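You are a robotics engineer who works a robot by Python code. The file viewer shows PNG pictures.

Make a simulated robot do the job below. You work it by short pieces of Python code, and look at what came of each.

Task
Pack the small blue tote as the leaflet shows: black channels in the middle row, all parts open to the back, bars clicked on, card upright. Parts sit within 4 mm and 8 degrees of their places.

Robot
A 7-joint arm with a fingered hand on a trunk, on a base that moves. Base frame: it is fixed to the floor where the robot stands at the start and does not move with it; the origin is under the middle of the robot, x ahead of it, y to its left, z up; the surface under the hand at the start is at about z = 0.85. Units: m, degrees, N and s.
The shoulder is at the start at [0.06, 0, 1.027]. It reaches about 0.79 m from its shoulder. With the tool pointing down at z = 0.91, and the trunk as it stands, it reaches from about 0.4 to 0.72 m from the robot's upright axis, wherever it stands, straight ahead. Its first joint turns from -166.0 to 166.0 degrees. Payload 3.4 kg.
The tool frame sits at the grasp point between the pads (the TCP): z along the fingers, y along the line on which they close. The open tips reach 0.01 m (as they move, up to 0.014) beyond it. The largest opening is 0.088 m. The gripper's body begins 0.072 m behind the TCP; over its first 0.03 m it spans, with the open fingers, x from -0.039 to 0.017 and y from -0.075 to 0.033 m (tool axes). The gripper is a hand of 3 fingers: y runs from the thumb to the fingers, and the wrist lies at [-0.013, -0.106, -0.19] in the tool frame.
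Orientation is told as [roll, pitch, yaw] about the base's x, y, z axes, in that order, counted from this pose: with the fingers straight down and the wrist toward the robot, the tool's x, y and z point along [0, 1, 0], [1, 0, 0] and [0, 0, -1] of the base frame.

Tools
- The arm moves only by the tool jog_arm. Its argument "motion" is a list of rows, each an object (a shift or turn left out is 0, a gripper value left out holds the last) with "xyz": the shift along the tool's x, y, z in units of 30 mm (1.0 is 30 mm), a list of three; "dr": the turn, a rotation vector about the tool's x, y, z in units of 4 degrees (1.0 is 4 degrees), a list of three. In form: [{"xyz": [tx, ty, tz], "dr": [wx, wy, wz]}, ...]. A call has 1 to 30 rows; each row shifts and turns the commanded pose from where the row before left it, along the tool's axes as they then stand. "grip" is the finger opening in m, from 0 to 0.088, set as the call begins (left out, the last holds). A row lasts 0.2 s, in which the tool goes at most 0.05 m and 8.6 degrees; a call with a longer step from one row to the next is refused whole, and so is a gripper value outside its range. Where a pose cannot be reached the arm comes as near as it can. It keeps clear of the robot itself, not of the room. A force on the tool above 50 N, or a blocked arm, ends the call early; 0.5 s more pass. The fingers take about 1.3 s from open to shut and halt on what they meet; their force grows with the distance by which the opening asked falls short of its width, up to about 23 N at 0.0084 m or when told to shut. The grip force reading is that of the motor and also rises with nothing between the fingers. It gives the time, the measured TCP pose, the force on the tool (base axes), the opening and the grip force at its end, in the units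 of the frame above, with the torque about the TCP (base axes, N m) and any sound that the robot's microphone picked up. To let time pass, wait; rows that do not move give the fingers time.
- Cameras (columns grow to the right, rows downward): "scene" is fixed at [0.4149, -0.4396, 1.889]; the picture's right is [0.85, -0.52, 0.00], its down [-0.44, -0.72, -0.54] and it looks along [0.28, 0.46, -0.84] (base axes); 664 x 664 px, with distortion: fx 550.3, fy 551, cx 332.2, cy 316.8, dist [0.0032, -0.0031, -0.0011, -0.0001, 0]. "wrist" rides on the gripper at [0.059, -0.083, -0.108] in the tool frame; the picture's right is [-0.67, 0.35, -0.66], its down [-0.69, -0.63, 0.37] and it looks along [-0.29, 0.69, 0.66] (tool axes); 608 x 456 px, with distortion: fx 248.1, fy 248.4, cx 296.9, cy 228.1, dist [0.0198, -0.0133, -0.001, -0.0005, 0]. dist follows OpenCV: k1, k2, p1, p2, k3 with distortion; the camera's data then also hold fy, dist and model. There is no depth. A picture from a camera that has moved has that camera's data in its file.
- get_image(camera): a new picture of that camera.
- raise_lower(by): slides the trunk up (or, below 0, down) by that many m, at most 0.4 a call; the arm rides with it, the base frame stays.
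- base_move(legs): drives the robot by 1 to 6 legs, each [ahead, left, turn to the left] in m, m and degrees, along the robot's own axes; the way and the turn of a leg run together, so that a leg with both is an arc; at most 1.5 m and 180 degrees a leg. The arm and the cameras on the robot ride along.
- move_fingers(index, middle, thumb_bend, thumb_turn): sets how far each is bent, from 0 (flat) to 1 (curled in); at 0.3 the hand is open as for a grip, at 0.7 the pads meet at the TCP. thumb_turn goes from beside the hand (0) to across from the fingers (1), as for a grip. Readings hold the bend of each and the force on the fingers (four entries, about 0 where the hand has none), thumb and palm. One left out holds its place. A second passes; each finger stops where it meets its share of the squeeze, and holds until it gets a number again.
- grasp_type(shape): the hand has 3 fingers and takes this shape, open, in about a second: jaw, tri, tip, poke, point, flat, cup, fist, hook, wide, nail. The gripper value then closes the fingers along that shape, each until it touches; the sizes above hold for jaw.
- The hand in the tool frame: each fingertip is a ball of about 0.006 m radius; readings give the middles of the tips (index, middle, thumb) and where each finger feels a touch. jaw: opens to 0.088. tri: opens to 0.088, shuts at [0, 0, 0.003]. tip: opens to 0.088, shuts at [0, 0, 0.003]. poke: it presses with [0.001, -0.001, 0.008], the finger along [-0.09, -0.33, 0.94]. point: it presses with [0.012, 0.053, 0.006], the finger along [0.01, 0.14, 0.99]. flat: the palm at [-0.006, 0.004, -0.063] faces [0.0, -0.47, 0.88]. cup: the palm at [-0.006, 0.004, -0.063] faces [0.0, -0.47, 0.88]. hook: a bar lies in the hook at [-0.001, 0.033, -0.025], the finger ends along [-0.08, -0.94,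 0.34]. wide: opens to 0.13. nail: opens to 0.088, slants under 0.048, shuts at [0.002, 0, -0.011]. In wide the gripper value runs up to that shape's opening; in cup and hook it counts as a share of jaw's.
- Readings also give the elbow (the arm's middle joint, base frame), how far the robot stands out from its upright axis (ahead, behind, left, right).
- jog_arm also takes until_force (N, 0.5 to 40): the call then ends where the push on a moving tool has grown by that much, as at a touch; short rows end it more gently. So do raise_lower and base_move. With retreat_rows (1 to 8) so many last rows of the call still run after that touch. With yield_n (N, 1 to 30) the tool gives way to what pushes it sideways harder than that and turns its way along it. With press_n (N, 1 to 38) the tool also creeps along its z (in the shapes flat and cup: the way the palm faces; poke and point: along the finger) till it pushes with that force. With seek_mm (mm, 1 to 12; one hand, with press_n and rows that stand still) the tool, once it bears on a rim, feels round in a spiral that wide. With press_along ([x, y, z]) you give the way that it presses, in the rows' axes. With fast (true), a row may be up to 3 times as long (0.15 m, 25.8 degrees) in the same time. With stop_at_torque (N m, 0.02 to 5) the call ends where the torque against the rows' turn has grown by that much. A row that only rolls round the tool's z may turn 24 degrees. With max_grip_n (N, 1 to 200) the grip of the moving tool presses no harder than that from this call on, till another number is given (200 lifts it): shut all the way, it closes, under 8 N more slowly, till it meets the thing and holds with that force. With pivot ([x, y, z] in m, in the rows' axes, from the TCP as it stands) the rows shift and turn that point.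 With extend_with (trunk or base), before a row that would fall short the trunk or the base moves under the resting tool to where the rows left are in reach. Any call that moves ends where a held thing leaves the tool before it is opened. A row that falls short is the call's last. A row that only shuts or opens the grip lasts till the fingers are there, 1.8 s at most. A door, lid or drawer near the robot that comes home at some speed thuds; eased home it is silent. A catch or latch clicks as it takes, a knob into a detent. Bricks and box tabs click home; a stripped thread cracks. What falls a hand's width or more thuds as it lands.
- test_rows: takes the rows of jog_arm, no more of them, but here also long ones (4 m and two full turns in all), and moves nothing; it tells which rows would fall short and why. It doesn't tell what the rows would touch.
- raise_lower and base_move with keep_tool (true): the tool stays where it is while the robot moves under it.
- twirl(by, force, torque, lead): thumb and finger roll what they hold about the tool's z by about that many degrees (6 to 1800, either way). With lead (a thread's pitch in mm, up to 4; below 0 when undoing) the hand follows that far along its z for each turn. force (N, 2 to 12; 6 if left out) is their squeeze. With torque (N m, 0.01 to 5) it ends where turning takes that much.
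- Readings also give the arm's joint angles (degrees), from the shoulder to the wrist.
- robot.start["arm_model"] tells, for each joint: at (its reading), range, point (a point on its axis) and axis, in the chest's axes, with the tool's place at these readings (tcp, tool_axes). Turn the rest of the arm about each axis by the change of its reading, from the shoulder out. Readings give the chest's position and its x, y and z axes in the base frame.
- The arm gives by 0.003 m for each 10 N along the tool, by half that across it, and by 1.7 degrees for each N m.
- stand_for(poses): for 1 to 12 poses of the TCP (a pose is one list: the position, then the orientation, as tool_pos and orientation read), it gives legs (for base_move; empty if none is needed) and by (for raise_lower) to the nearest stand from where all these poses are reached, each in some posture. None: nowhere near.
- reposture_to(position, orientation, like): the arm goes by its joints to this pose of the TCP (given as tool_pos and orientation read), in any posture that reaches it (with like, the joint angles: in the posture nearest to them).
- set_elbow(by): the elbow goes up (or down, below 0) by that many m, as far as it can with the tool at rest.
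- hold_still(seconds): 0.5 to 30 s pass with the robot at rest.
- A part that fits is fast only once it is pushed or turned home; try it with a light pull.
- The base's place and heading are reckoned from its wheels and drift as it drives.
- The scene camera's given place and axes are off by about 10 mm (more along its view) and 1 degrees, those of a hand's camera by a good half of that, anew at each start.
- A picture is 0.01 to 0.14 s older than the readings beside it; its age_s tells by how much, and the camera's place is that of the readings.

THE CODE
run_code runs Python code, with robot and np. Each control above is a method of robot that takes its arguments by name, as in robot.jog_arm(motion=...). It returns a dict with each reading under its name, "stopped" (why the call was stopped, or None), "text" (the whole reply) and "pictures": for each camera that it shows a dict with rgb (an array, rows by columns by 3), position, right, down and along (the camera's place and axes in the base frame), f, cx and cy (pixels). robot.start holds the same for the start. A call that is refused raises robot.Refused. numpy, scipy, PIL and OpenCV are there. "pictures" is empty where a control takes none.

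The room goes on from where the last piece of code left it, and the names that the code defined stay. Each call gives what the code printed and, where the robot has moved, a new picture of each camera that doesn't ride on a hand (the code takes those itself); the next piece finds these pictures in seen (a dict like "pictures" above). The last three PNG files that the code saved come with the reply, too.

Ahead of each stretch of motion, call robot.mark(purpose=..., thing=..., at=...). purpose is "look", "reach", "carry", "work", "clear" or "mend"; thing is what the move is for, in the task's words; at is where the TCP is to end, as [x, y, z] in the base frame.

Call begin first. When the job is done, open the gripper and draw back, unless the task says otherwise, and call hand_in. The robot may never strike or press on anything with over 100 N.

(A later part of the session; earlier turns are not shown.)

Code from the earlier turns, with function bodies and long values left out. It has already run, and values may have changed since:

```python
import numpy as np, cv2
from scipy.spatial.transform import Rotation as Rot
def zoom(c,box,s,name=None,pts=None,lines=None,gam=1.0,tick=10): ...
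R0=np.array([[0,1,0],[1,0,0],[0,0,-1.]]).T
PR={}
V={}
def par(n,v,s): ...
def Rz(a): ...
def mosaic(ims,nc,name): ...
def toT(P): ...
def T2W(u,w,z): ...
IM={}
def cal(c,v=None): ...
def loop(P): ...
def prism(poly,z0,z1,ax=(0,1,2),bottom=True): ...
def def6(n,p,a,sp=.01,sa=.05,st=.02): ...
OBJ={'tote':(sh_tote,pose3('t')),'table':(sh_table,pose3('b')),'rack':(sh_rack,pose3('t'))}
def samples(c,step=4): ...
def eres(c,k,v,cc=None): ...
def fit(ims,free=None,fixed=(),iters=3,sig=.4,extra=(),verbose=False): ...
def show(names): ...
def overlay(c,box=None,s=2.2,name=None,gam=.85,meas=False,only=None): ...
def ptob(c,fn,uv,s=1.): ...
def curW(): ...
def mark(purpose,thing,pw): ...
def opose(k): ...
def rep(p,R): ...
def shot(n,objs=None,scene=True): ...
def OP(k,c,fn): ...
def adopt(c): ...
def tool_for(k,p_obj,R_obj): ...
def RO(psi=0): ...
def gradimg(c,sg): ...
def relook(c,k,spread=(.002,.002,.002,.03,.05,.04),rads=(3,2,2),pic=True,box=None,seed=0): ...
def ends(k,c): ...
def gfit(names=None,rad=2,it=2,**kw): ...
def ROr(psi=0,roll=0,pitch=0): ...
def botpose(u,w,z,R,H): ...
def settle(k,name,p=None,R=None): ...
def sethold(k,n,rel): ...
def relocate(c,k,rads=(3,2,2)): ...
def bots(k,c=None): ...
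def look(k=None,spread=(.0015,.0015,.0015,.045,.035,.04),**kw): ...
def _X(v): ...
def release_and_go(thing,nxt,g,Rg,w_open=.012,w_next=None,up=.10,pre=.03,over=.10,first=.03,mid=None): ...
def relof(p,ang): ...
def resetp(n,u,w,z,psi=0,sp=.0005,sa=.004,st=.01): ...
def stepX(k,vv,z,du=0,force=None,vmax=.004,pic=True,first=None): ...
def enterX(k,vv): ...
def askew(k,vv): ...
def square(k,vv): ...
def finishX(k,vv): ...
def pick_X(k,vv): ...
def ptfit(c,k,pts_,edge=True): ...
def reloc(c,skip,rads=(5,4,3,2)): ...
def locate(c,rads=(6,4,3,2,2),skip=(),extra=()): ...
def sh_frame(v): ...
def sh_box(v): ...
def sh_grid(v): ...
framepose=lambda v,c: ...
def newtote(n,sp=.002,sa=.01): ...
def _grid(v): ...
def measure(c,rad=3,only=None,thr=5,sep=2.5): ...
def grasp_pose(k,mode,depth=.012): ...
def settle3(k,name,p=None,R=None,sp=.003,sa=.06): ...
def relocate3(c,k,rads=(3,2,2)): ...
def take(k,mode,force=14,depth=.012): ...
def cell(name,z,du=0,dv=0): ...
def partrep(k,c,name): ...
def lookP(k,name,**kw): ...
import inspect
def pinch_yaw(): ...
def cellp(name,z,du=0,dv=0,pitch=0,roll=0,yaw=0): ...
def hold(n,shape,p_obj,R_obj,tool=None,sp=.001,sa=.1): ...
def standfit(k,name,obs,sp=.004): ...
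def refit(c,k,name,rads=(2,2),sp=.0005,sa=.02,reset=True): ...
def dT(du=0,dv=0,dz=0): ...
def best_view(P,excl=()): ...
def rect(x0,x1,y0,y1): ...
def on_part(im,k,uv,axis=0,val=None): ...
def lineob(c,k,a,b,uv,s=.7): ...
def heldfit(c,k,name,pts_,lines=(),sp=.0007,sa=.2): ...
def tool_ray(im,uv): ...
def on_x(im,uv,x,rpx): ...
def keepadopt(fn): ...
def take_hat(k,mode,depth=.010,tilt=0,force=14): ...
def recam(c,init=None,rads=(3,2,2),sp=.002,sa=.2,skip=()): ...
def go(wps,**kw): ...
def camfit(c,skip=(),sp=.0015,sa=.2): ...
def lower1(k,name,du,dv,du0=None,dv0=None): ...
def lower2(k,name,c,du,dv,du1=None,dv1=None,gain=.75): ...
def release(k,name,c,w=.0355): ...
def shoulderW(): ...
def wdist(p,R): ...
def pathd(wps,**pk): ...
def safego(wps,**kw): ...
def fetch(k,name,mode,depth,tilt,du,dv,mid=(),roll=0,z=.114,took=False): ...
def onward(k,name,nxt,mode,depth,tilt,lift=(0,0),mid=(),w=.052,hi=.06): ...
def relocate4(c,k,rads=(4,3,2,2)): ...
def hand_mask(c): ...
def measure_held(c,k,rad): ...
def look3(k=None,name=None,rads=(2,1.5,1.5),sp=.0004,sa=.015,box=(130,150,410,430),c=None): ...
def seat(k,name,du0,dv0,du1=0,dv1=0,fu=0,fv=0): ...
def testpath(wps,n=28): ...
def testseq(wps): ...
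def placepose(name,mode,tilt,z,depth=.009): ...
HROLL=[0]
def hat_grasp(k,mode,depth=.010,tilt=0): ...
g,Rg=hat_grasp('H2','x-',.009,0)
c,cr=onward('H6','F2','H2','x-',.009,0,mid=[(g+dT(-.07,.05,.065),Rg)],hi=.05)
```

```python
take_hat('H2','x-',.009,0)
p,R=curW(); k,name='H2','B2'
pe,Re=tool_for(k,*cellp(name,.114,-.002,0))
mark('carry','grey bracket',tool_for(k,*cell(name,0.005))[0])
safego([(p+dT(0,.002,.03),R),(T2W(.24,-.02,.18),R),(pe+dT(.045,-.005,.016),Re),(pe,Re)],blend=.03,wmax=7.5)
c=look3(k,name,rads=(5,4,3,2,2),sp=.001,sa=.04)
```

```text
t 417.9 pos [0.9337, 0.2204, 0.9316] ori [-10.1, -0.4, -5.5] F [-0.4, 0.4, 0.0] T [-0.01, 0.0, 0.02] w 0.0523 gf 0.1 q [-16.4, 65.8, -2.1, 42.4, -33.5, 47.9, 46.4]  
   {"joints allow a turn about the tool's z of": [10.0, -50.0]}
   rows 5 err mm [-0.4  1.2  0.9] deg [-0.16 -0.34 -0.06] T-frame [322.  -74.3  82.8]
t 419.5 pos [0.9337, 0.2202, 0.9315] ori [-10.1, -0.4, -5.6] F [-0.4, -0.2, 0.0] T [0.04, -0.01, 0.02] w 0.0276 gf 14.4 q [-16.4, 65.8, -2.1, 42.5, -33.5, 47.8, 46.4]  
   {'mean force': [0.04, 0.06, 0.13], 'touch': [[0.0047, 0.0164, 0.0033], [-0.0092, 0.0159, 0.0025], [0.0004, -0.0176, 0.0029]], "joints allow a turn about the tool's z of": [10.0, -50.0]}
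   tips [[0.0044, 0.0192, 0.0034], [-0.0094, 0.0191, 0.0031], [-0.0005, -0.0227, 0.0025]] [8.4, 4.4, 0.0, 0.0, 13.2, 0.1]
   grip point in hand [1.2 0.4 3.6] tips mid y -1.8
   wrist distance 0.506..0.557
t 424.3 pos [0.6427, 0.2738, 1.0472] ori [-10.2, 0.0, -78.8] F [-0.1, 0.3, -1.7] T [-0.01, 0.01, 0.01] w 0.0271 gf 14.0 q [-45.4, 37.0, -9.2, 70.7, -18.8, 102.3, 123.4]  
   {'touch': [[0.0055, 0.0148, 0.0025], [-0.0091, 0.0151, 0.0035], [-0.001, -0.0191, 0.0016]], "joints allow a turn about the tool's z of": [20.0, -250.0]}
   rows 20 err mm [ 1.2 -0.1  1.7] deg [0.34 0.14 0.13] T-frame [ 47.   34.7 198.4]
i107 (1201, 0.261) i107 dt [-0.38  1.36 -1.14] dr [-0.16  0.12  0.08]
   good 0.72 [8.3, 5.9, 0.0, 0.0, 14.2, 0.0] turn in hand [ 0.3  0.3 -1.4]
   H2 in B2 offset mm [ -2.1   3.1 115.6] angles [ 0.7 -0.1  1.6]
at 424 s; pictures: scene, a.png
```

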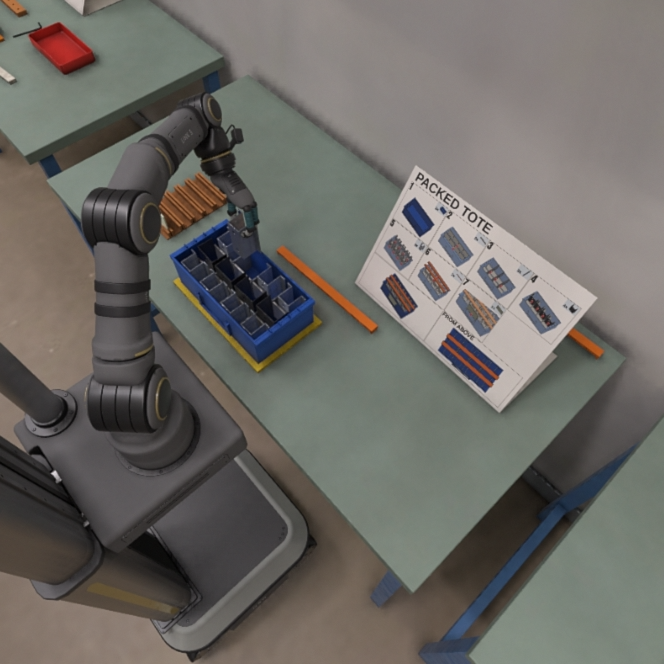

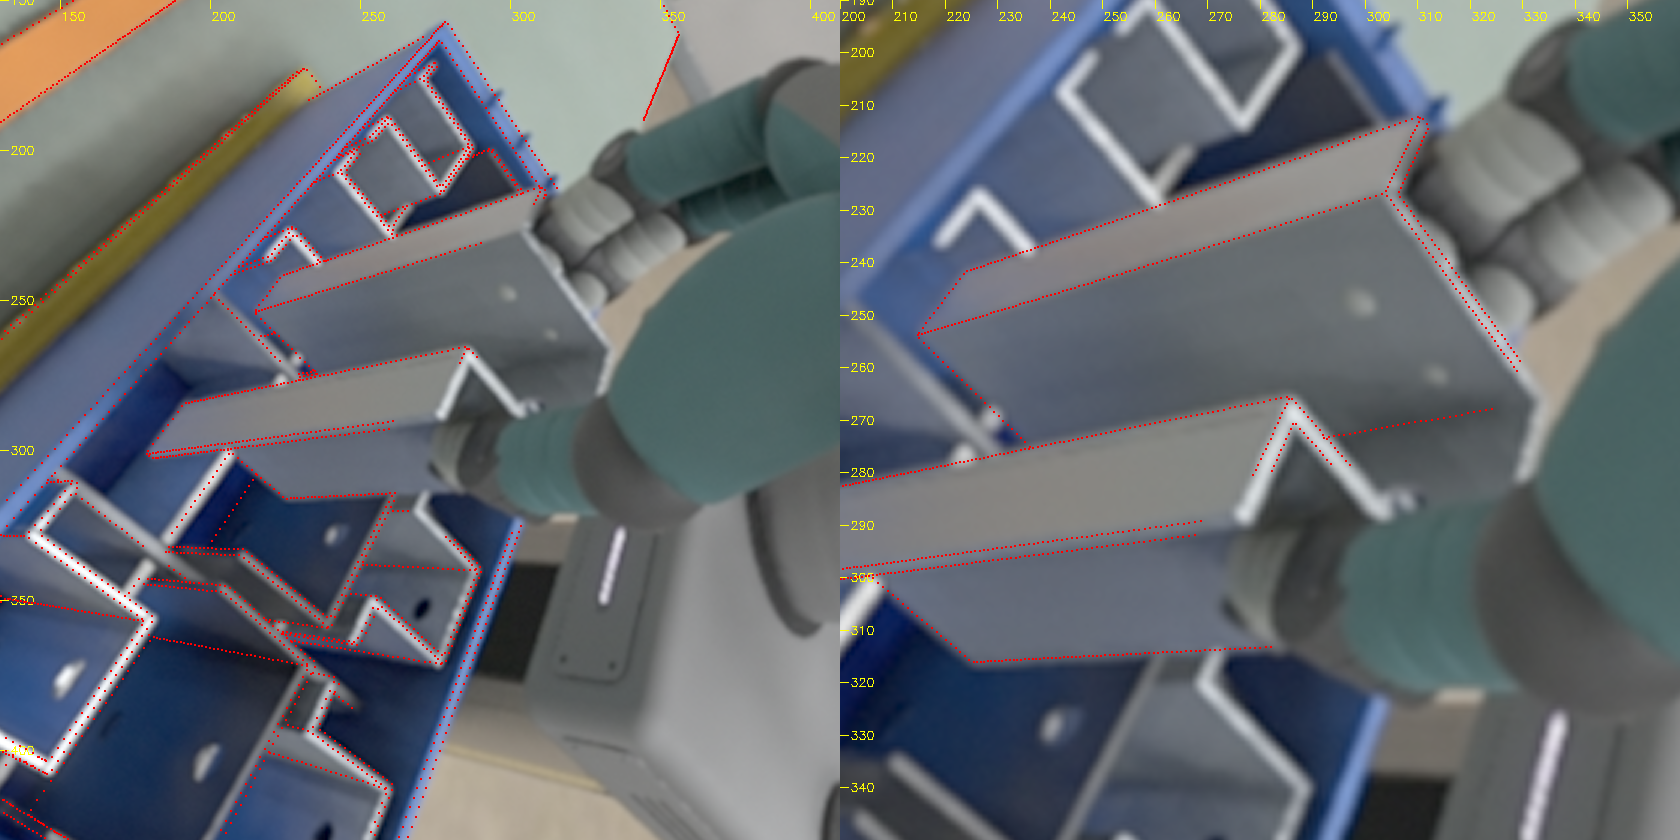

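```python
def seat(k,name,du0,dv0,du1=0,dv1=0,fu=0,fv=0):
    global c
    c=lower1(k,name,du1,dv1,du0,dv0)
    assert c['good']>.4 and np.abs(c['d'][:2]).max()<3.2 and np.abs(c['e']).max()<2.5 and 67.5<c['d'][2]<76,'check'
    c=lower2(k,name,c,0,0,fu,fv,gain=.6); return c
c=seat('H2','B2',-.001,.0005,-.0003,.0005,.0003,0)
```

```text
t 426.1 pos [0.6467, 0.2697, 0.9983] ori [-10.2, -0.9, -80.2] F [0.5, -0.3, -1.9] T [-0.02, 0.02, 0.0] w 0.026 gf 14.3 q [-45.2, 41.0, -9.3, 73.5, -17.7, 96.9, 126.7]  
   {'touch': [[0.004, 0.0146, 0.0045], [-0.0088, 0.0151, 0.0032], [0.0011, -0.0191, 0.0022]], "joints allow a turn about the tool's z of": [30.0, -110.0]}
   rows 7 err mm [ 3.  -3.6 -3.2] deg [ 0.08 -0.22  0.07] T-frame [ 50.1  29.9 149.5]
i108 (1069, 0.343) i108 dt [-0.74  3.16  1.27] dr [-0.01 -0.08 -0.06]
   good 0.43 [8.8, 5.0, 0.0, 0.1, 13.7, 0.0] turn in hand [-0.  -1.3  1.4]
   H2 in B2 offset mm [-1.4 -0.  68.9] angles [-0.2  1.  -1.4]
t 430.0 pos [0.6462, 0.2713, 0.9352] ori [-10.2, -0.8, -80.2] F [-0.3, 0.4, -1.2] T [-0.01, 0.05, -0.02] w 0.0261 gf 14.3 q [-45.1, 47.2, -9.0, 75.5, -16.7, 89.2, 129.6] STOP stopped in row 15: the force on the tool changed by as much as was asked; the commanded pose now lies on the row's line, as far along as the tool got
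   {'touch': [[0.0045, 0.0155, 0.0032], [-0.0097, 0.0151, 0.0026], [0.0003, -0.0182, 0.0031]], "joints allow a turn about the tool's z of": [60.0, -300.0], 'stopped in row 15': "the force on the tool changed by as much as was asked; the commanded pose now lies on the row's line, as far along as the tool got"}
   rows 15 err mm [ 1.  -2.   2.7] deg [0.08 0.07 0.12] T-frame [49.9 31.6 86.4]
i109 (924, 0.284) i109 dt [-0.48  3.    0.7 ] dr [-0.05  0.02 -0.1 ]
   good 0.71 [9.1, 4.6, 0.1, 0.1, 13.9, 0.0] turn in hand [0.1 0.1 0.5]
   H2 in B2 offset mm [-0.8  1.1  5.1] angles [-0.1  1.  -1.9]
at 430 s; pictures: scene, a.png
```

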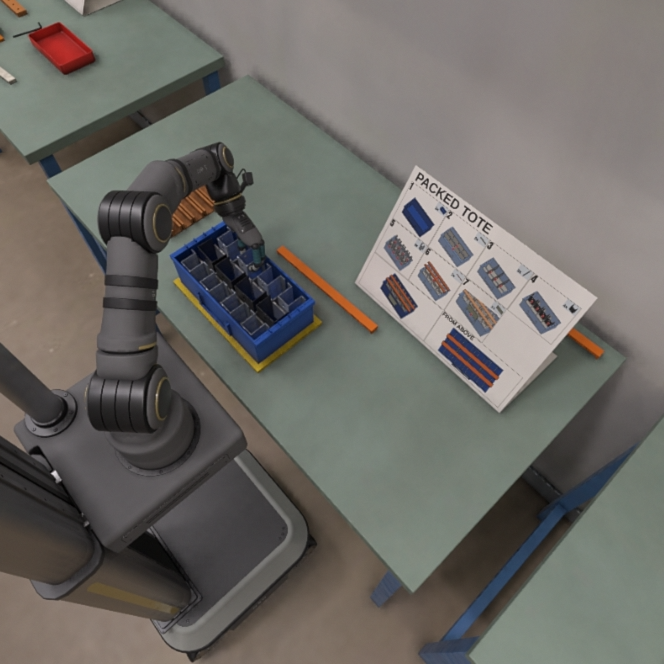

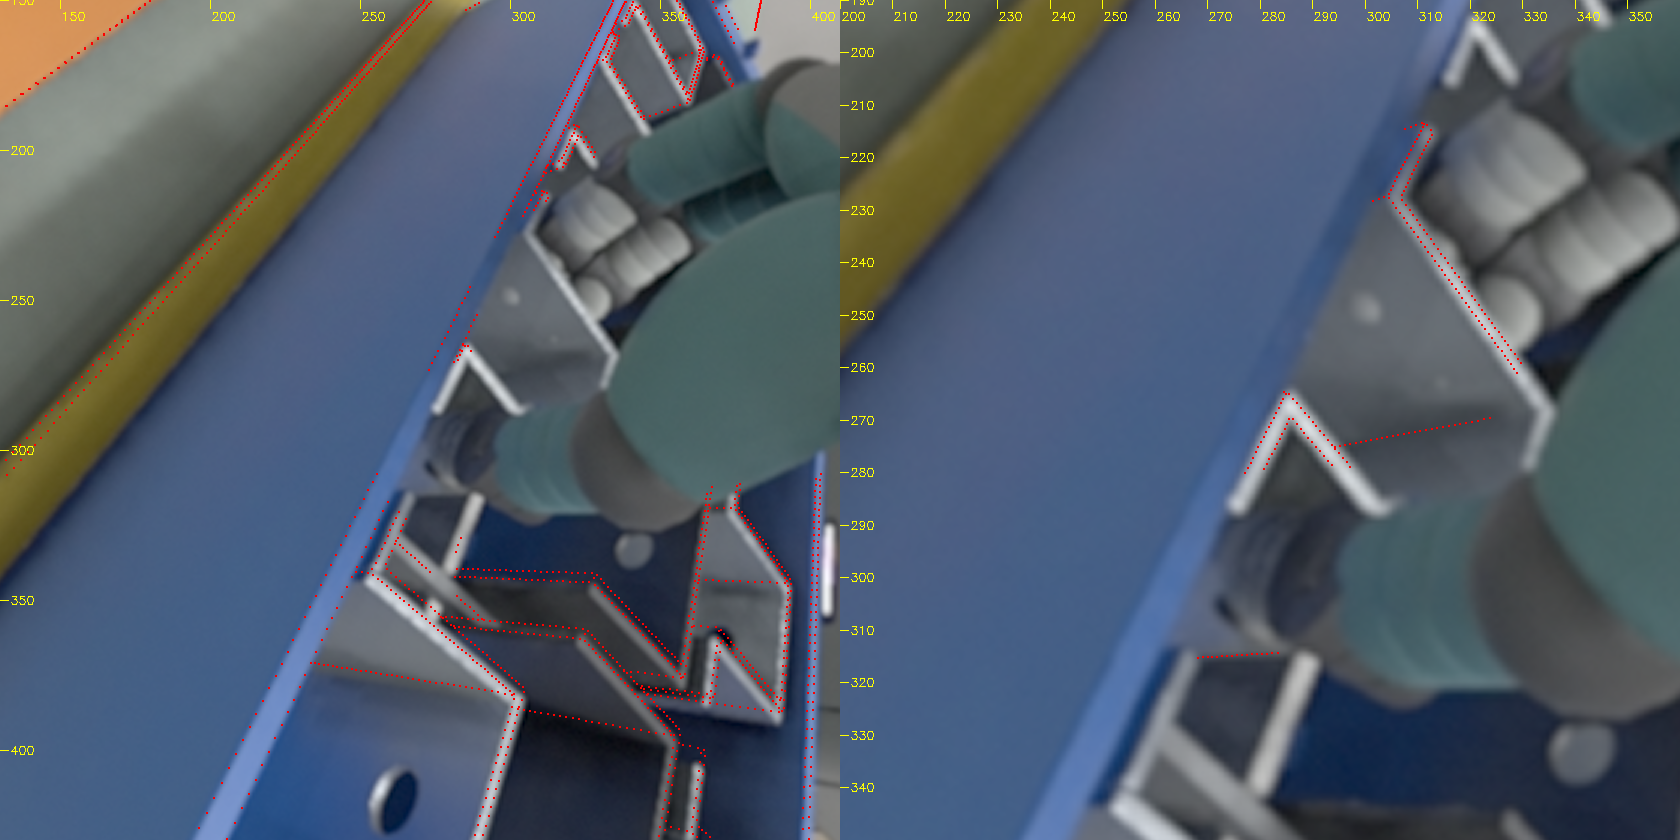

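```python
for init in ((0,.0008,0),(-.0005,.001,-.001),(.0005,0,0)):
    recam(c,init=np.array(init),skip=('H2','frame'),rads=(2,1.5,1.5)); print(sum(np.sum(np.abs(eres(c,k,V))<.5) for k in c['M'])); partrep('H2',c,'B2')
adopt(c)
overlay(c,(200,130,450,456),3.5,name='a.png',gam=.6)
```

```text
(793, 0.282) i109 dt [-0.37  1.26  0.34] dr [-0.04  0.03 -0.04]
547
   H2 in B2 offset mm [-1.1 -0.6  4.7] angles [-0.1  1.  -1.8]
(803, 0.289) i109 dt [-0.41  1.23  0.29] dr [-0.05  0.02 -0.02]
557
   H2 in B2 offset mm [-1.1 -0.6  4.7] angles [-0.1  1.  -1.8]
(764, 0.312) i109 dt [ 0.   -0.16  0.42] dr [ 0.04  0.06 -0.1 ]
506
   H2 in B2 offset mm [-1.  -2.   4.8] angles [-0.   1.  -1.9]
at 430 s; pictures: a.png
```

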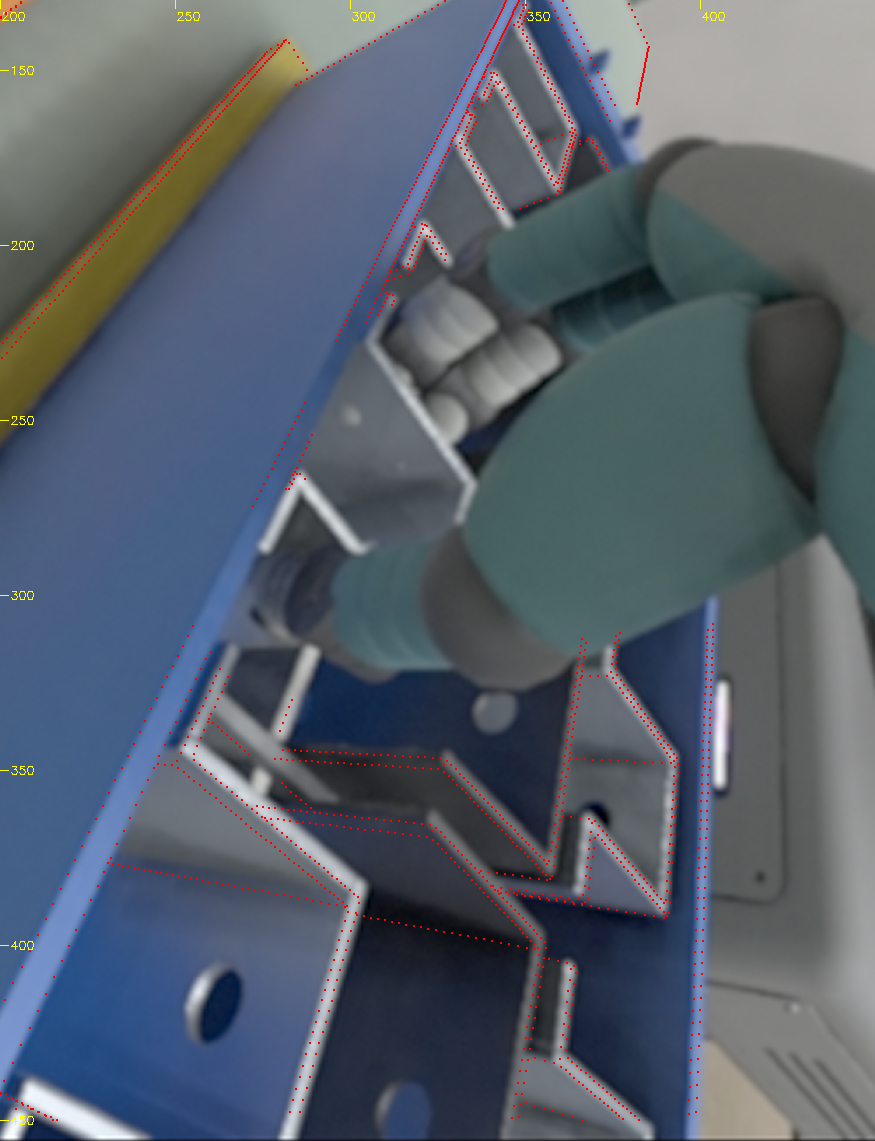

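```python
recam(c,init=np.array((-.0005,.001,-.001)),skip=('H2','frame'),rads=(2,1.5,1.5)); adopt(c); c['d'],c['e']=partrep('H2',c,'B2')
release('H2','B2',c,.040)
p,R=curW()
go([(p+dT(0,0,.03),R)],vmax=.012,acc=.005,vend=.012,show=False)
cr=shot('r_H2'); camfit(cr,skip=('H2',)); adopt(cr)
CELL={'C4':'M1','C2':'M2','C3':'M3','C1':'M4','H3':'F1','H6':'F2','H8':'F3','H5':'F4','H1':'B1','H2':'B2','H7':'B3','H4':'B4'}
use=[IM[n] for n in ('i64','i66','i67','i77','i78','i81','i82','i85','i87','i88','i89','i91','i92','i95','i96','i97','i99','i100','i103','i104','i107','r_H3','r_H4','r_H7','r_H6','r_H2')]
for im in use:
    n=im['nm']
    for a in 'xyz': PR[n+'.'+a]=(0,.002)
    for a in 'abc': PR[n+'.'+a]=(0,np.radians(.2))
for k in CELL:
    for a in 'xy': PR[k+'f'+a]=(V[k+'f'+a],.004)
nms=tuple(im['nm']+'.' for im in use)+tuple(k+'f' for k in CELL)+('gL','gX')
for rad in (2,1.5):
    for im in use: measure(im,rad); im['M'].pop('frame',None)
    print(fit(use,free=lambda m:m.startswith(nms),iters=2))
for k,nm in CELL.items(): partrep(k,cr,nm)
show(['gL1','gL2','gX1','gX2','gX3'])
```

```text
(803, 0.289) i109 dt [-0.41  1.23  0.29] dr [-0.05  0.02 -0.02]
   H2 in B2 offset mm [-1.1 -0.6  4.7] angles [-0.1  1.  -1.8]
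t 431.3 pos [0.6462, 0.2711, 0.9355] ori [-10.2, -0.9, -80.2] F [-0.1, 0.3, -0.3] T [0.0, -0.01, 0.01] w 0.0394 gf 0.1 q [-45.1, 47.2, -9.1, 75.5, -16.7, 89.3, 129.6]  
   {'mean force': [0.12, 0.12, -0.11], "joints allow a turn about the tool's z of": [60.0, -300.0]}
   tips [[0.0052, 0.0261, 0.0036], [-0.0087, 0.0255, 0.0033], [0.0009, -0.027, 0.0029]] [0.0, 0.0, 0.0, 0.0, 0.0, 0.0]
None
(32594, 0.26)
(32293, 0.238)
   C4 in M1 offset mm [-1.7 -1.2  4.4] angles [-0.   0.1 -2.8]
   C2 in M2 offset mm [-0.6  1.6  5.5] angles [ 0.2 -0.1 -0.1]
   C3 in M3 offset mm [-0.2  2.1  5.2] angles [ 0.1 -0.   2.5]
   C1 in M4 offset mm [1.8 2.4 4.8] angles [-0.1 -0.   0.9]
   H3 in F1 offset mm [ 0.1 -0.4  4.8] angles [ 0.3  0.1 -0.1]
   H6 in F2 offset mm [-1.4 -0.7  4.9] angles [ 0.  -0.  -0.4]
   H8 in F3 offset mm [ 0.4 -1.1  5. ] angles [-0.  -0.  -0.5]
   H5 in F4 offset mm [-1.2  1.3  4.5] angles [ 0.4  0.1 -0.1]
   H1 in B1 offset mm [-1.1  0.6  4.4] angles [-0.1 -0.  -0. ]
   H2 in B2 offset mm [-0.2  0.4  5.1] angles [ 0.   0.  -0.6]
   H7 in B3 offset mm [0.1 0.2 4.4] angles [-0.  -0.1  1.3]
   H4 in B4 offset mm [-0.4  1.1  4.5] angles [-0.  -0.2 -0.2]
gL1=24.45(0.02) gL2=-24.46(0.02) gX1=-0.13(0.04) gX2=-69.21(0.03) gX3=68.34(0.04)
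at 433 s; pictures: scene
```

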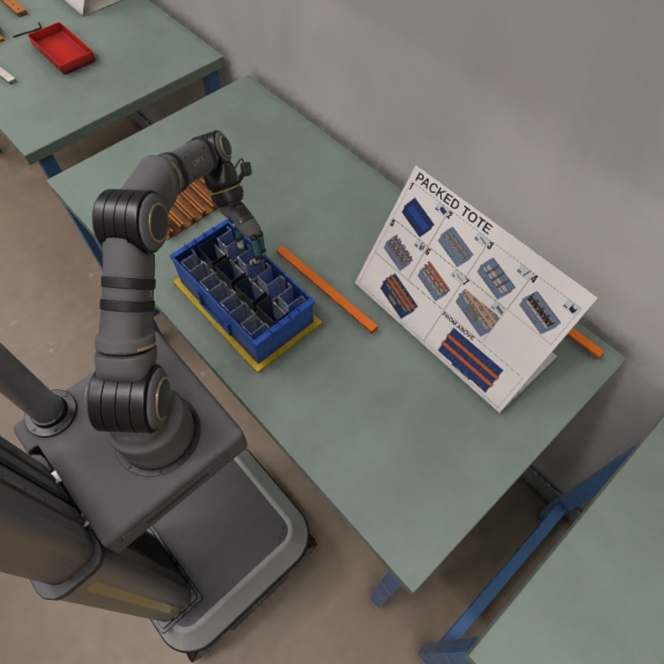

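```python
print({k:round(V[k],4) for k in V if k.startswith('B') and not k.startswith(('B_','Bb'))})
p,R=opose('B1'); print(rep(p,R))
L=V['BL'] if 'BL' in V else .308
for s in (1,-1):
    P=p+R@[0,s*L/2,-.007]
    for o in best_view(P)[:12]: print(o)
    print()
```

```text
{'BL': np.float64(0.309), 'BW': np.float64(0.0197), 'BH': np.float64(0.011), 'B1x': np.float64(0.776), 'B1y': np.float64(0.1756), 'B1z': np.float64(0.8638), 'B1a': np.float64(0.2164), 'B1p': np.float64(-0.015), 'B1q': np.float64(0.0034)}
(array([154. , -89.4,  14.9]), array([-0.86,  0.19,  1.32]))
(0.183, 'i109', [60.0, 211.0], [131.0, 121.0, 179.0])
(0.198, 'i48', [52.0, 120.0], [64.0, 165.0, 153.0])
(0.21, 'r_H2', [43.0, 226.0], [130.0, 118.0, 208.0])
(0.211, 'i47', [49.0, 144.0], [65.0, 164.0, 172.0])
(0.222, 'i46', [52.0, 152.0], [63.0, 167.0, 183.0])
(0.224, 'i44', [52.0, 151.0], [64.0, 164.0, 187.0])
(0.227, 'i45', [65.0, 147.0], [56.0, 172.0, 181.0])
(0.234, 'i79', [172.0, 166.0], [107.0, 179.0, 205.0])
(0.245, 'i108', [41.0, 237.0], [131.0, 122.0, 243.0])
(0.247, 'b0', [122.0, 251.0], [130.0, 163.0, 232.0])
(0.249, 'i43', [45.0, 180.0], [64.0, 162.0, 218.0])
(0.26, 'r_H1', [164.0, 183.0], [108.0, 178.0, 235.0])

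(0.252, 'i59', [59.0, 135.0], [77.0, -121.0, 215.0])
(0.259, 'i94', [54.0, 132.0], [12.0, -289.0, 220.0])
(0.329, 'i40', [209.0, 86.0], [48.0, 29.0, 160.0])
(0.345, 'i39', [199.0, 112.0], [48.0, 27.0, 194.0])
(0.351, 'i35', [191.0, 94.0], [70.0, 24.0, 220.0])
(0.364, 'i38', [192.0, 132.0], [50.0, 29.0, 225.0])
(0.368, 'i32', [254.0, 21.0], [76.0, 85.0, 152.0])
(0.382, 'i31', [236.0, 43.0], [76.0, 85.0, 186.0])
(0.393, 'i34', [227.0, 145.0], [38.0, 40.0, 255.0])
(0.396, 'i30', [218.0, 59.0], [77.0, 84.0, 218.0])
(0.396, 'i86', [319.0, 118.0], [-140.0, -381.0, 232.0])
(0.398, 'i37', [262.0, 169.0], [-2.0, 38.0, 243.0])
at 433 s; pictures: none, as the robot has not moved
```

```python
def zat(n,uv,h=30,s=9,gam=.8): 
    x,y=int(uv[0]),int(uv[1]); return zoom(cal(IM[n]),(x-h,y-h,x+h,y+h),s,gam=gam)
ims=[zat('i109',(60,211)),zat('i48',(52,120)),zat('i79',(172,166)),zat('b0',(122,251)),zat('i59',(59,135)),zat('i94',(54,132)),zat('i65',(70,175)) ,zat('i53',(360,410)),zat('i49',(295,435))]
mosaic(ims,3,'a.png')
```

```text
at 433 s; pictures: a.png
```

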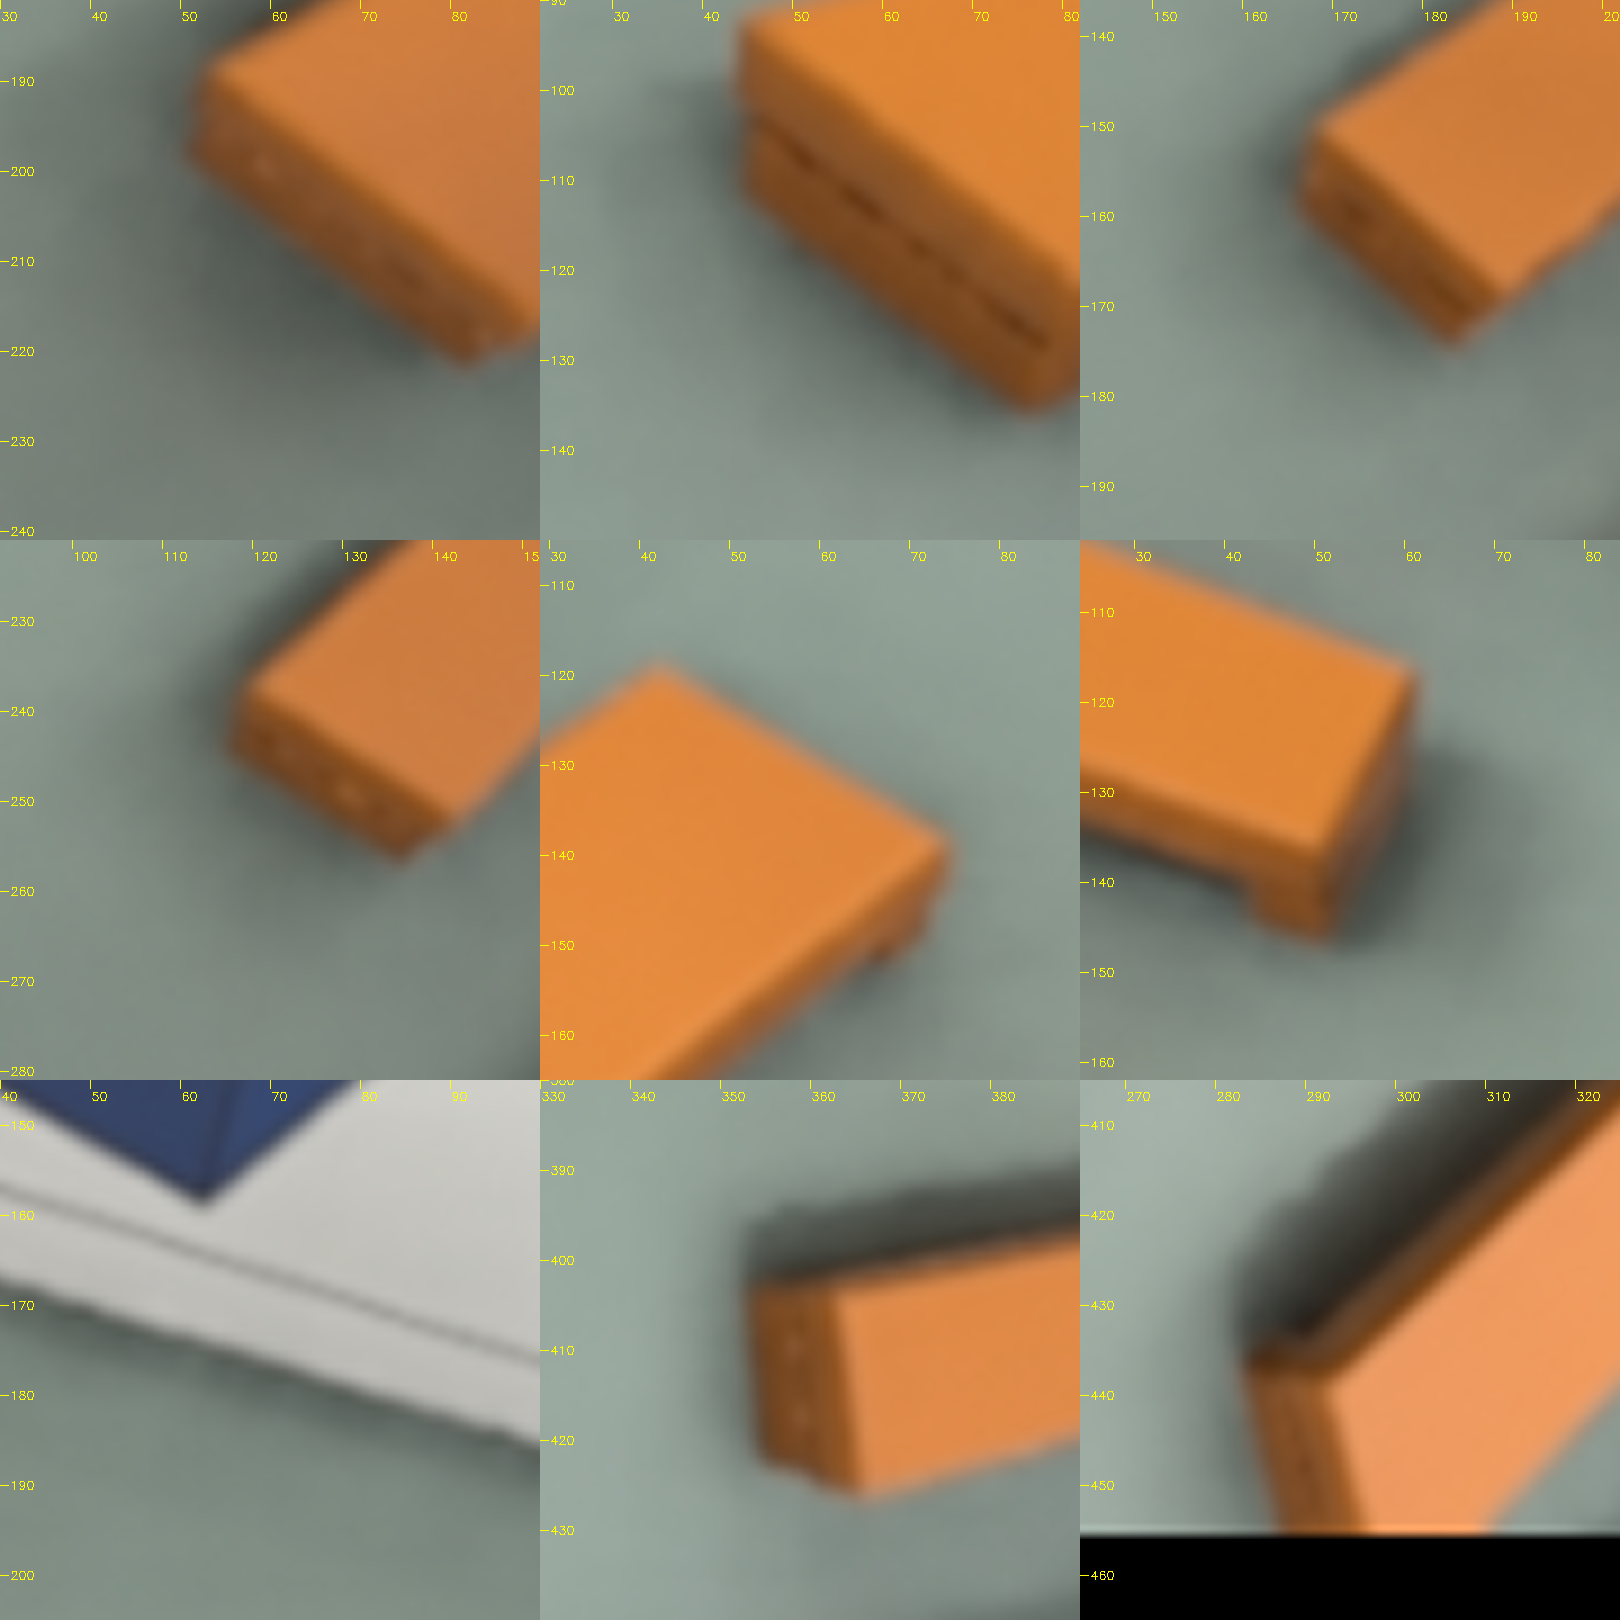

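```python
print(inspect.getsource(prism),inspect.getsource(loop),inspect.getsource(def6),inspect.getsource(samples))
par('BT',.006,.002); par('BE',.005,.002); V['BH']=.012; PR['BH']=(.012,.003); PR['BL']=(.306,.005); PR['BW']=(.02,.002)
def sh_B(v):
    L,W,H,T,E_=v['BL']/2,v['BW']/2,v['BH'],v['BT'],v['BE']
    prof=[(-L,0),(L,0),(L,-H),(L-E_,-H),(L-E_,-T),(-L+E_,-T),(-L+E_,-H),(-L,-H)]
    E=[loop([(x,y,z) for y,z in prof]) for x in (-W,W)]+[np.array([[(-W,y,z),(W,y,z)] for y,z in prof])]
    return np.concatenate(E),[(-W,W,-L,L,-T,0),(-W,W,L-E_,L,-H,0),(-W,W,-L,-L+E_,-H,0)]
OBJ['B1']=(sh_B,OBJ['B1'][1])
V['B1p']=0;V['B1q']=0; PR['B1p']=(0,.001); PR['B1q']=(0,.001); V['B1z']=T2W(0,0,.012)[2]; PR['B1z']=(V['B1z'],.003); PR['B1x']=(V['B1x'],.005); PR['B1y']=(V['B1y'],.005)
use=[IM[n] for n in ('i109','i48','i47','i79','i77','i78','b0','i59','i94','i53','i49','i64','i87','i88','i95','i107','i108','i40','r_H1','r_H2')]
for im in use: im['objs']['B1']=OBJ['B1']
tie=lambda v:np.array([(v['B1z']-v['BH']-T2W(0,0,0)[2])/.0002])
for rad in (4,3,2,1.5):
    for im in use: measure(im,rad,only=['B1'])
    o=fit(use,free=lambda m:m.startswith('B1') or m in('BL','BW','BH','BT','BE'),extra=[tie]); 
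print(o); show(['BL','BW','BH','BT','BE']); print(rep(*opose('B1')))
def oat(n,uv,h=30,s=9,gam=.8): 
    x,y=int(uv[0]),int(uv[1]); return overlay(IM[n],(x-h,y-h,x+h,y+h),s,gam=gam)
mosaic([oat('i109',(60,211)),oat('i48',(62,120)),oat('i79',(172,166)),oat('i59',(59,135)),oat('i94',(54,132)),oat('i53',(360,410))],3,'a.png')
```

```text
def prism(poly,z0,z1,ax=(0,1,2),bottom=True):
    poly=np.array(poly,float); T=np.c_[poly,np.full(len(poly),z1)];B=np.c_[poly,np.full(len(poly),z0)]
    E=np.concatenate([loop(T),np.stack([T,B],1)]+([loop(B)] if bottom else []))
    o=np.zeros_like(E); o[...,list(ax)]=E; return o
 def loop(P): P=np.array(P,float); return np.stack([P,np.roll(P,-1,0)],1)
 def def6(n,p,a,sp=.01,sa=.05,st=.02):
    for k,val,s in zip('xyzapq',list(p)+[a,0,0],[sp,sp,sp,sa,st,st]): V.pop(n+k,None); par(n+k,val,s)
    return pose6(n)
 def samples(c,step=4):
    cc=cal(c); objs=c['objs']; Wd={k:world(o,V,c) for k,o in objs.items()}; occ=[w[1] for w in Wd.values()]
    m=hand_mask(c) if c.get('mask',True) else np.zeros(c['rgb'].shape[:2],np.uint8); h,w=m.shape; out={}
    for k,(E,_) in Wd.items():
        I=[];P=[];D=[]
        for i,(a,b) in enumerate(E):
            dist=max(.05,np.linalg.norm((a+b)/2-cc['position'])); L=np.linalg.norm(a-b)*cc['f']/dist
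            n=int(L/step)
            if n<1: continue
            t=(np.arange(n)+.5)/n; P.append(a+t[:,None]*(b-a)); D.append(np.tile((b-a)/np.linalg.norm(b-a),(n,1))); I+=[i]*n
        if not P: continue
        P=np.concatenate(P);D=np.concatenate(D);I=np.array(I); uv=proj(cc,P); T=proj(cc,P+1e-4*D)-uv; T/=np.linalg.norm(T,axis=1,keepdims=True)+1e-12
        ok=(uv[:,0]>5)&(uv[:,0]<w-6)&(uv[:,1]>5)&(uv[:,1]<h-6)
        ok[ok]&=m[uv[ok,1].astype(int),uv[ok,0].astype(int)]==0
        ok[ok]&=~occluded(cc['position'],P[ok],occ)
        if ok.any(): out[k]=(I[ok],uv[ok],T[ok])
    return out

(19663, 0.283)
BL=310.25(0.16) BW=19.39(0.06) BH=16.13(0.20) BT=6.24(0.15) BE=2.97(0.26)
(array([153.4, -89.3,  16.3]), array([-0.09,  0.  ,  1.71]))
at 433 s; pictures: a.png
```

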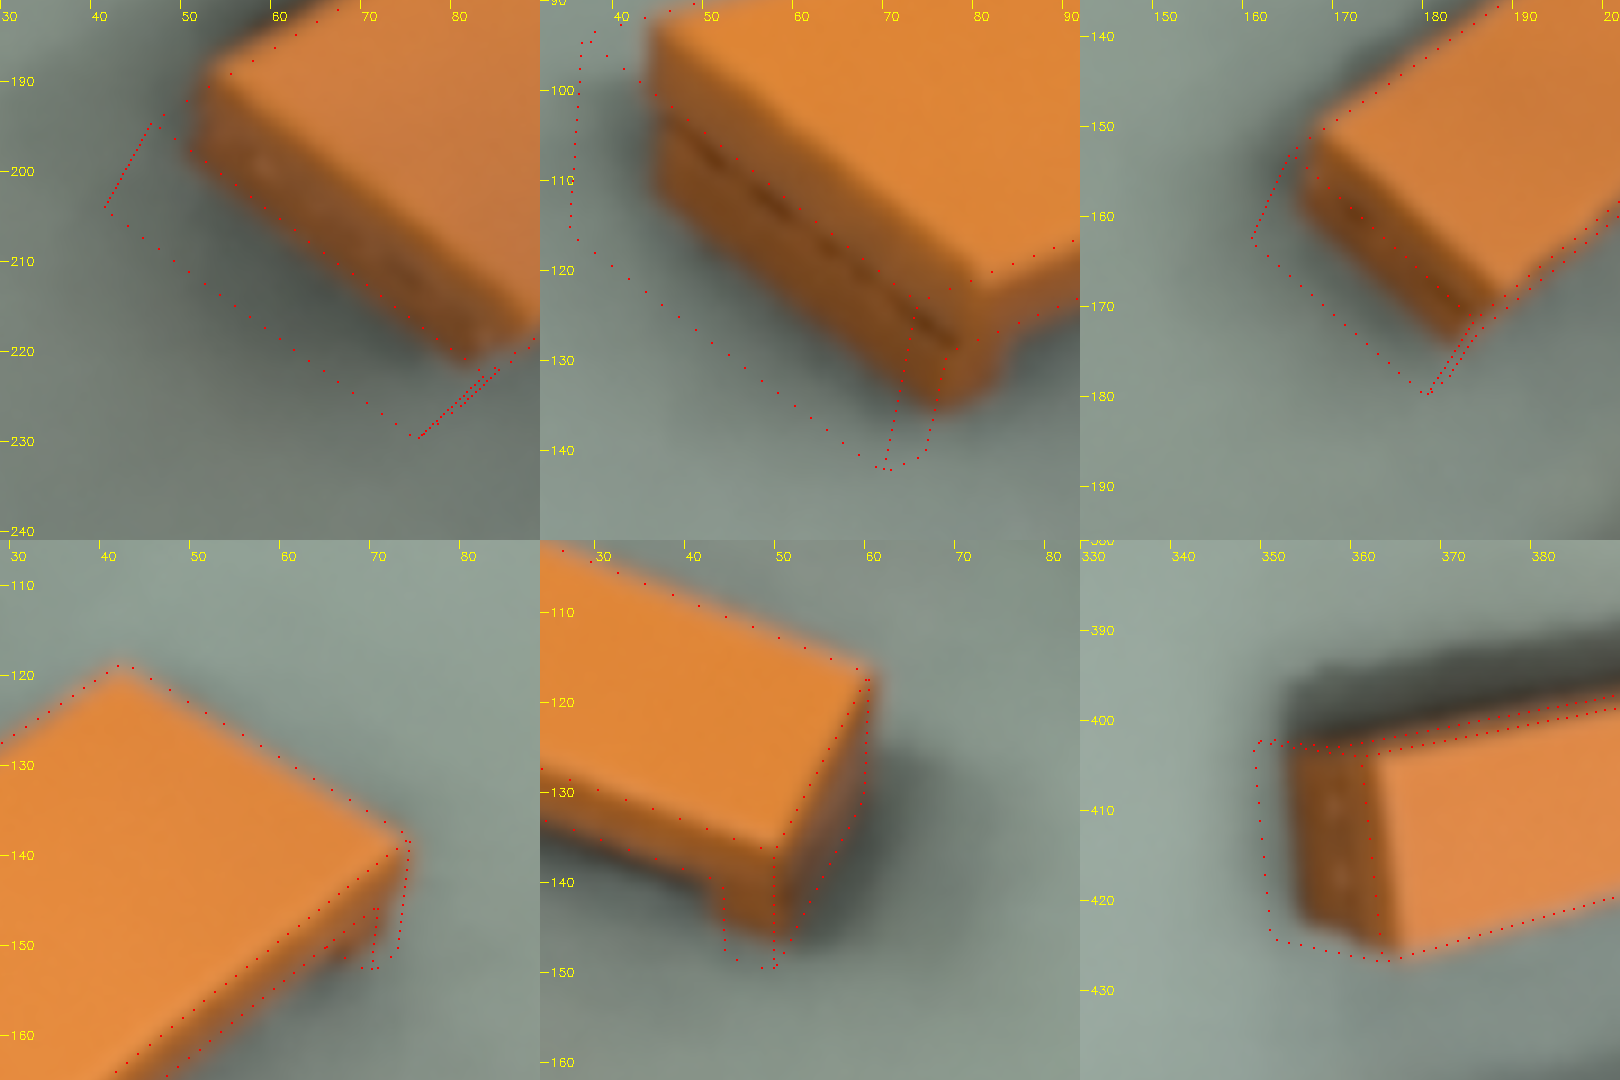

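```python
def bp(sx,sy,z,inner=False): return lambda v:(sx*v['BW']/2,sy*(v['BL']/2-(v['BE'] if inner else 0)),{'t':0,'m':-v['BT'],'b':-v['BH']}[z])
obs=[('i109',bp(1,1,'t'),(53,188.5)),('i109',bp(-1,1,'t'),(90,217)),('i109',bp(1,1,'b'),(51,198)),('i109',bp(-1,1,'b'),(82,222)),
('i48',bp(1,1,'t'),(44.5,92)),('i48',bp(-1,1,'t'),(81.5,121)),('i48',bp(1,1,'b'),(44.5,111)),('i48',bp(-1,1,'b'),(76.5,136)),('i48',bp(-1,1,'b',1),(83,132)),
('i79',bp(1,1,'t'),(168.5,150)),('i79',bp(-1,1,'t'),(189,169)),('i79',bp(1,1,'b'),(166,158.5)),('i79',bp(-1,1,'b'),(183.5,174.5)),
('i59',bp(1,-1,'t'),(43,118.5)),('i59',bp(-1,-1,'t'),(75.5,139)),('i59',bp(-1,-1,'b'),(72,149.5)),('i59',bp(-1,-1,'b',1),(66.5,153)),
('i94',bp(1,-1,'t'),(61.5,116)),('i94',bp(-1,-1,'t'),(50.5,136)),('i94',bp(-1,-1,'b'),(51.5,147)),('i94',bp(-1,-1,'b',1),(42.5,143.5)),('i94',bp(-1,-1,'m',1),(42.5,139.5))]
ex=[ptob(IM[n],OP('B1',IM[n],f),uv,.7) for n,f,uv in obs]
fr=lambda m:m.startswith('B1') or m in('BL','BW','BH','BT','BE')
V['BL']=.305;V['BH']=.012;V['B1z']=T2W(0,0,.012)[2]
PR['B1z']=(V['B1z'],.004)
fit([],free=fr,extra=ex,iters=8); print([f(V).round(1).tolist() for f in ex]); show(['BL','BW','BH','BT','BE']); print(rep(*opose('B1')))
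mosaic([oat('i109',(60,211)),oat('i48',(62,120)),oat('i79',(172,166)),oat('i59',(59,135)),oat('i94',(54,132)),oat('i53',(360,410))],3,'a.png')
```

```text
[[3.0, 1.2], [-0.2, -0.9], [-1.1, -0.6], [1.8, 0.9], [0.5, 0.3], [-2.3, -0.9], [-1.9, -1.2], [-0.1, 0.1], [0.7, 1.4], [0.9, 0.3], [-0.5, -1.3], [-0.9, -0.1], [0.8, 1.1], [-1.1, 0.5], [-3.3, -1.8], [-0.0, -1.7], [1.2, -1.3], [-0.6, 2.1], [0.6, 1.0], [-0.9, 0.9], [-0.5, 1.7], [-0.8, -0.2]]
BL=305.89(0.28) BW=18.84(0.18) BH=13.32(0.36) BT=6.91(0.84) BE=4.72(0.26)
(array([154.1, -91.7,  15.4]), array([-0.03, -0.  ,  1.75]))
at 433 s; pictures: a.png
```

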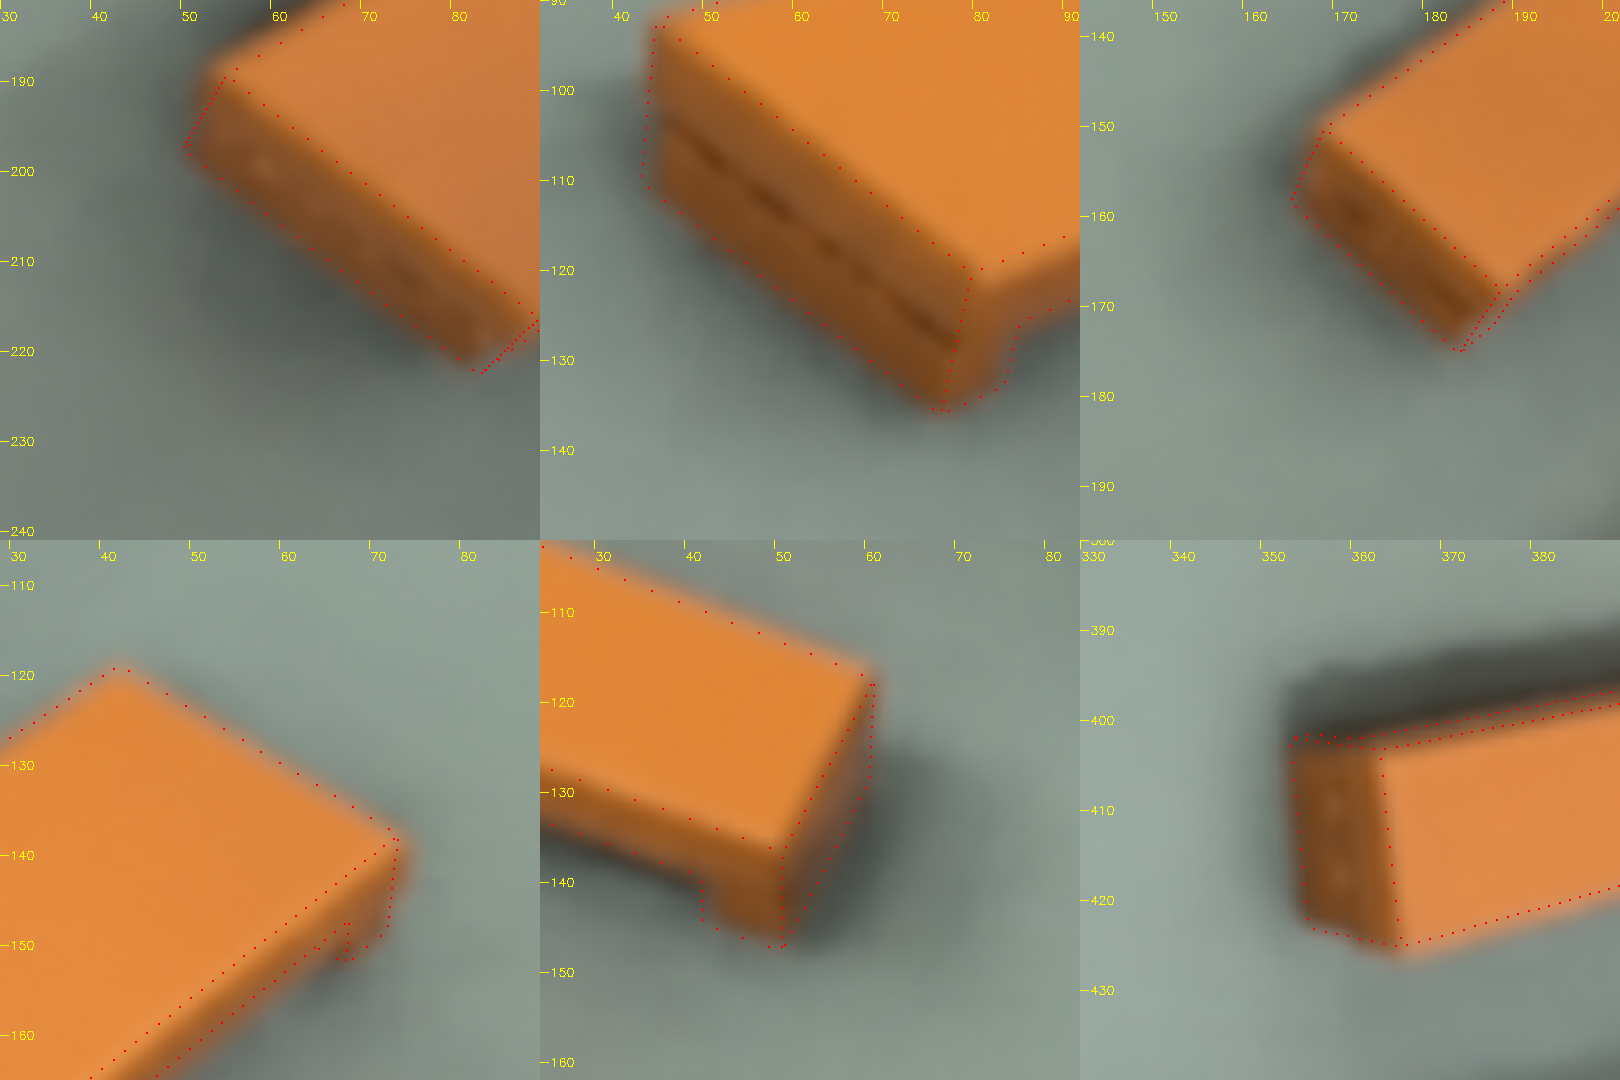

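```python
ims=[zoom(cal(IM['i93']),(280,320,390,450),5,gam=.8),zoom(cal(IM['i84']),(140,220,280,350),5,gam=.8),zoom(cal(IM['i75']),(240,150,330,250),6.5,gam=.8),
 zoom(cal(IM['i63']),(385,240,455,400),4,gam=.8),zoom(cal(IM['i59']),(180,315,340,410),4.4,gam=.8),zoom(cal(IM['i89']),(120,190,300,350),4,gam=.8)]
mosaic(ims,3,'a.png')
```

```text
at 433 s; pictures: none, as the robot has not moved
```

View a.png

```text
The path a.png is not an absolute path, it should start with `/`. Maybe you meant /a.png?
```

```python
mosaic(ims,3,'ribs.png'); import os; print(os.getcwd(),os.listdir('.')[:30])
```

```text
/workdir/runs/start0 ['hand.png', 'now.json', '.link', 'ribs.png', '.new', 'a.png', '.mark', 'c.png', '.shown', 'printed.txt', 'pics', 'b.png']
at 433 s; pictures: none, as the robot has not moved
```

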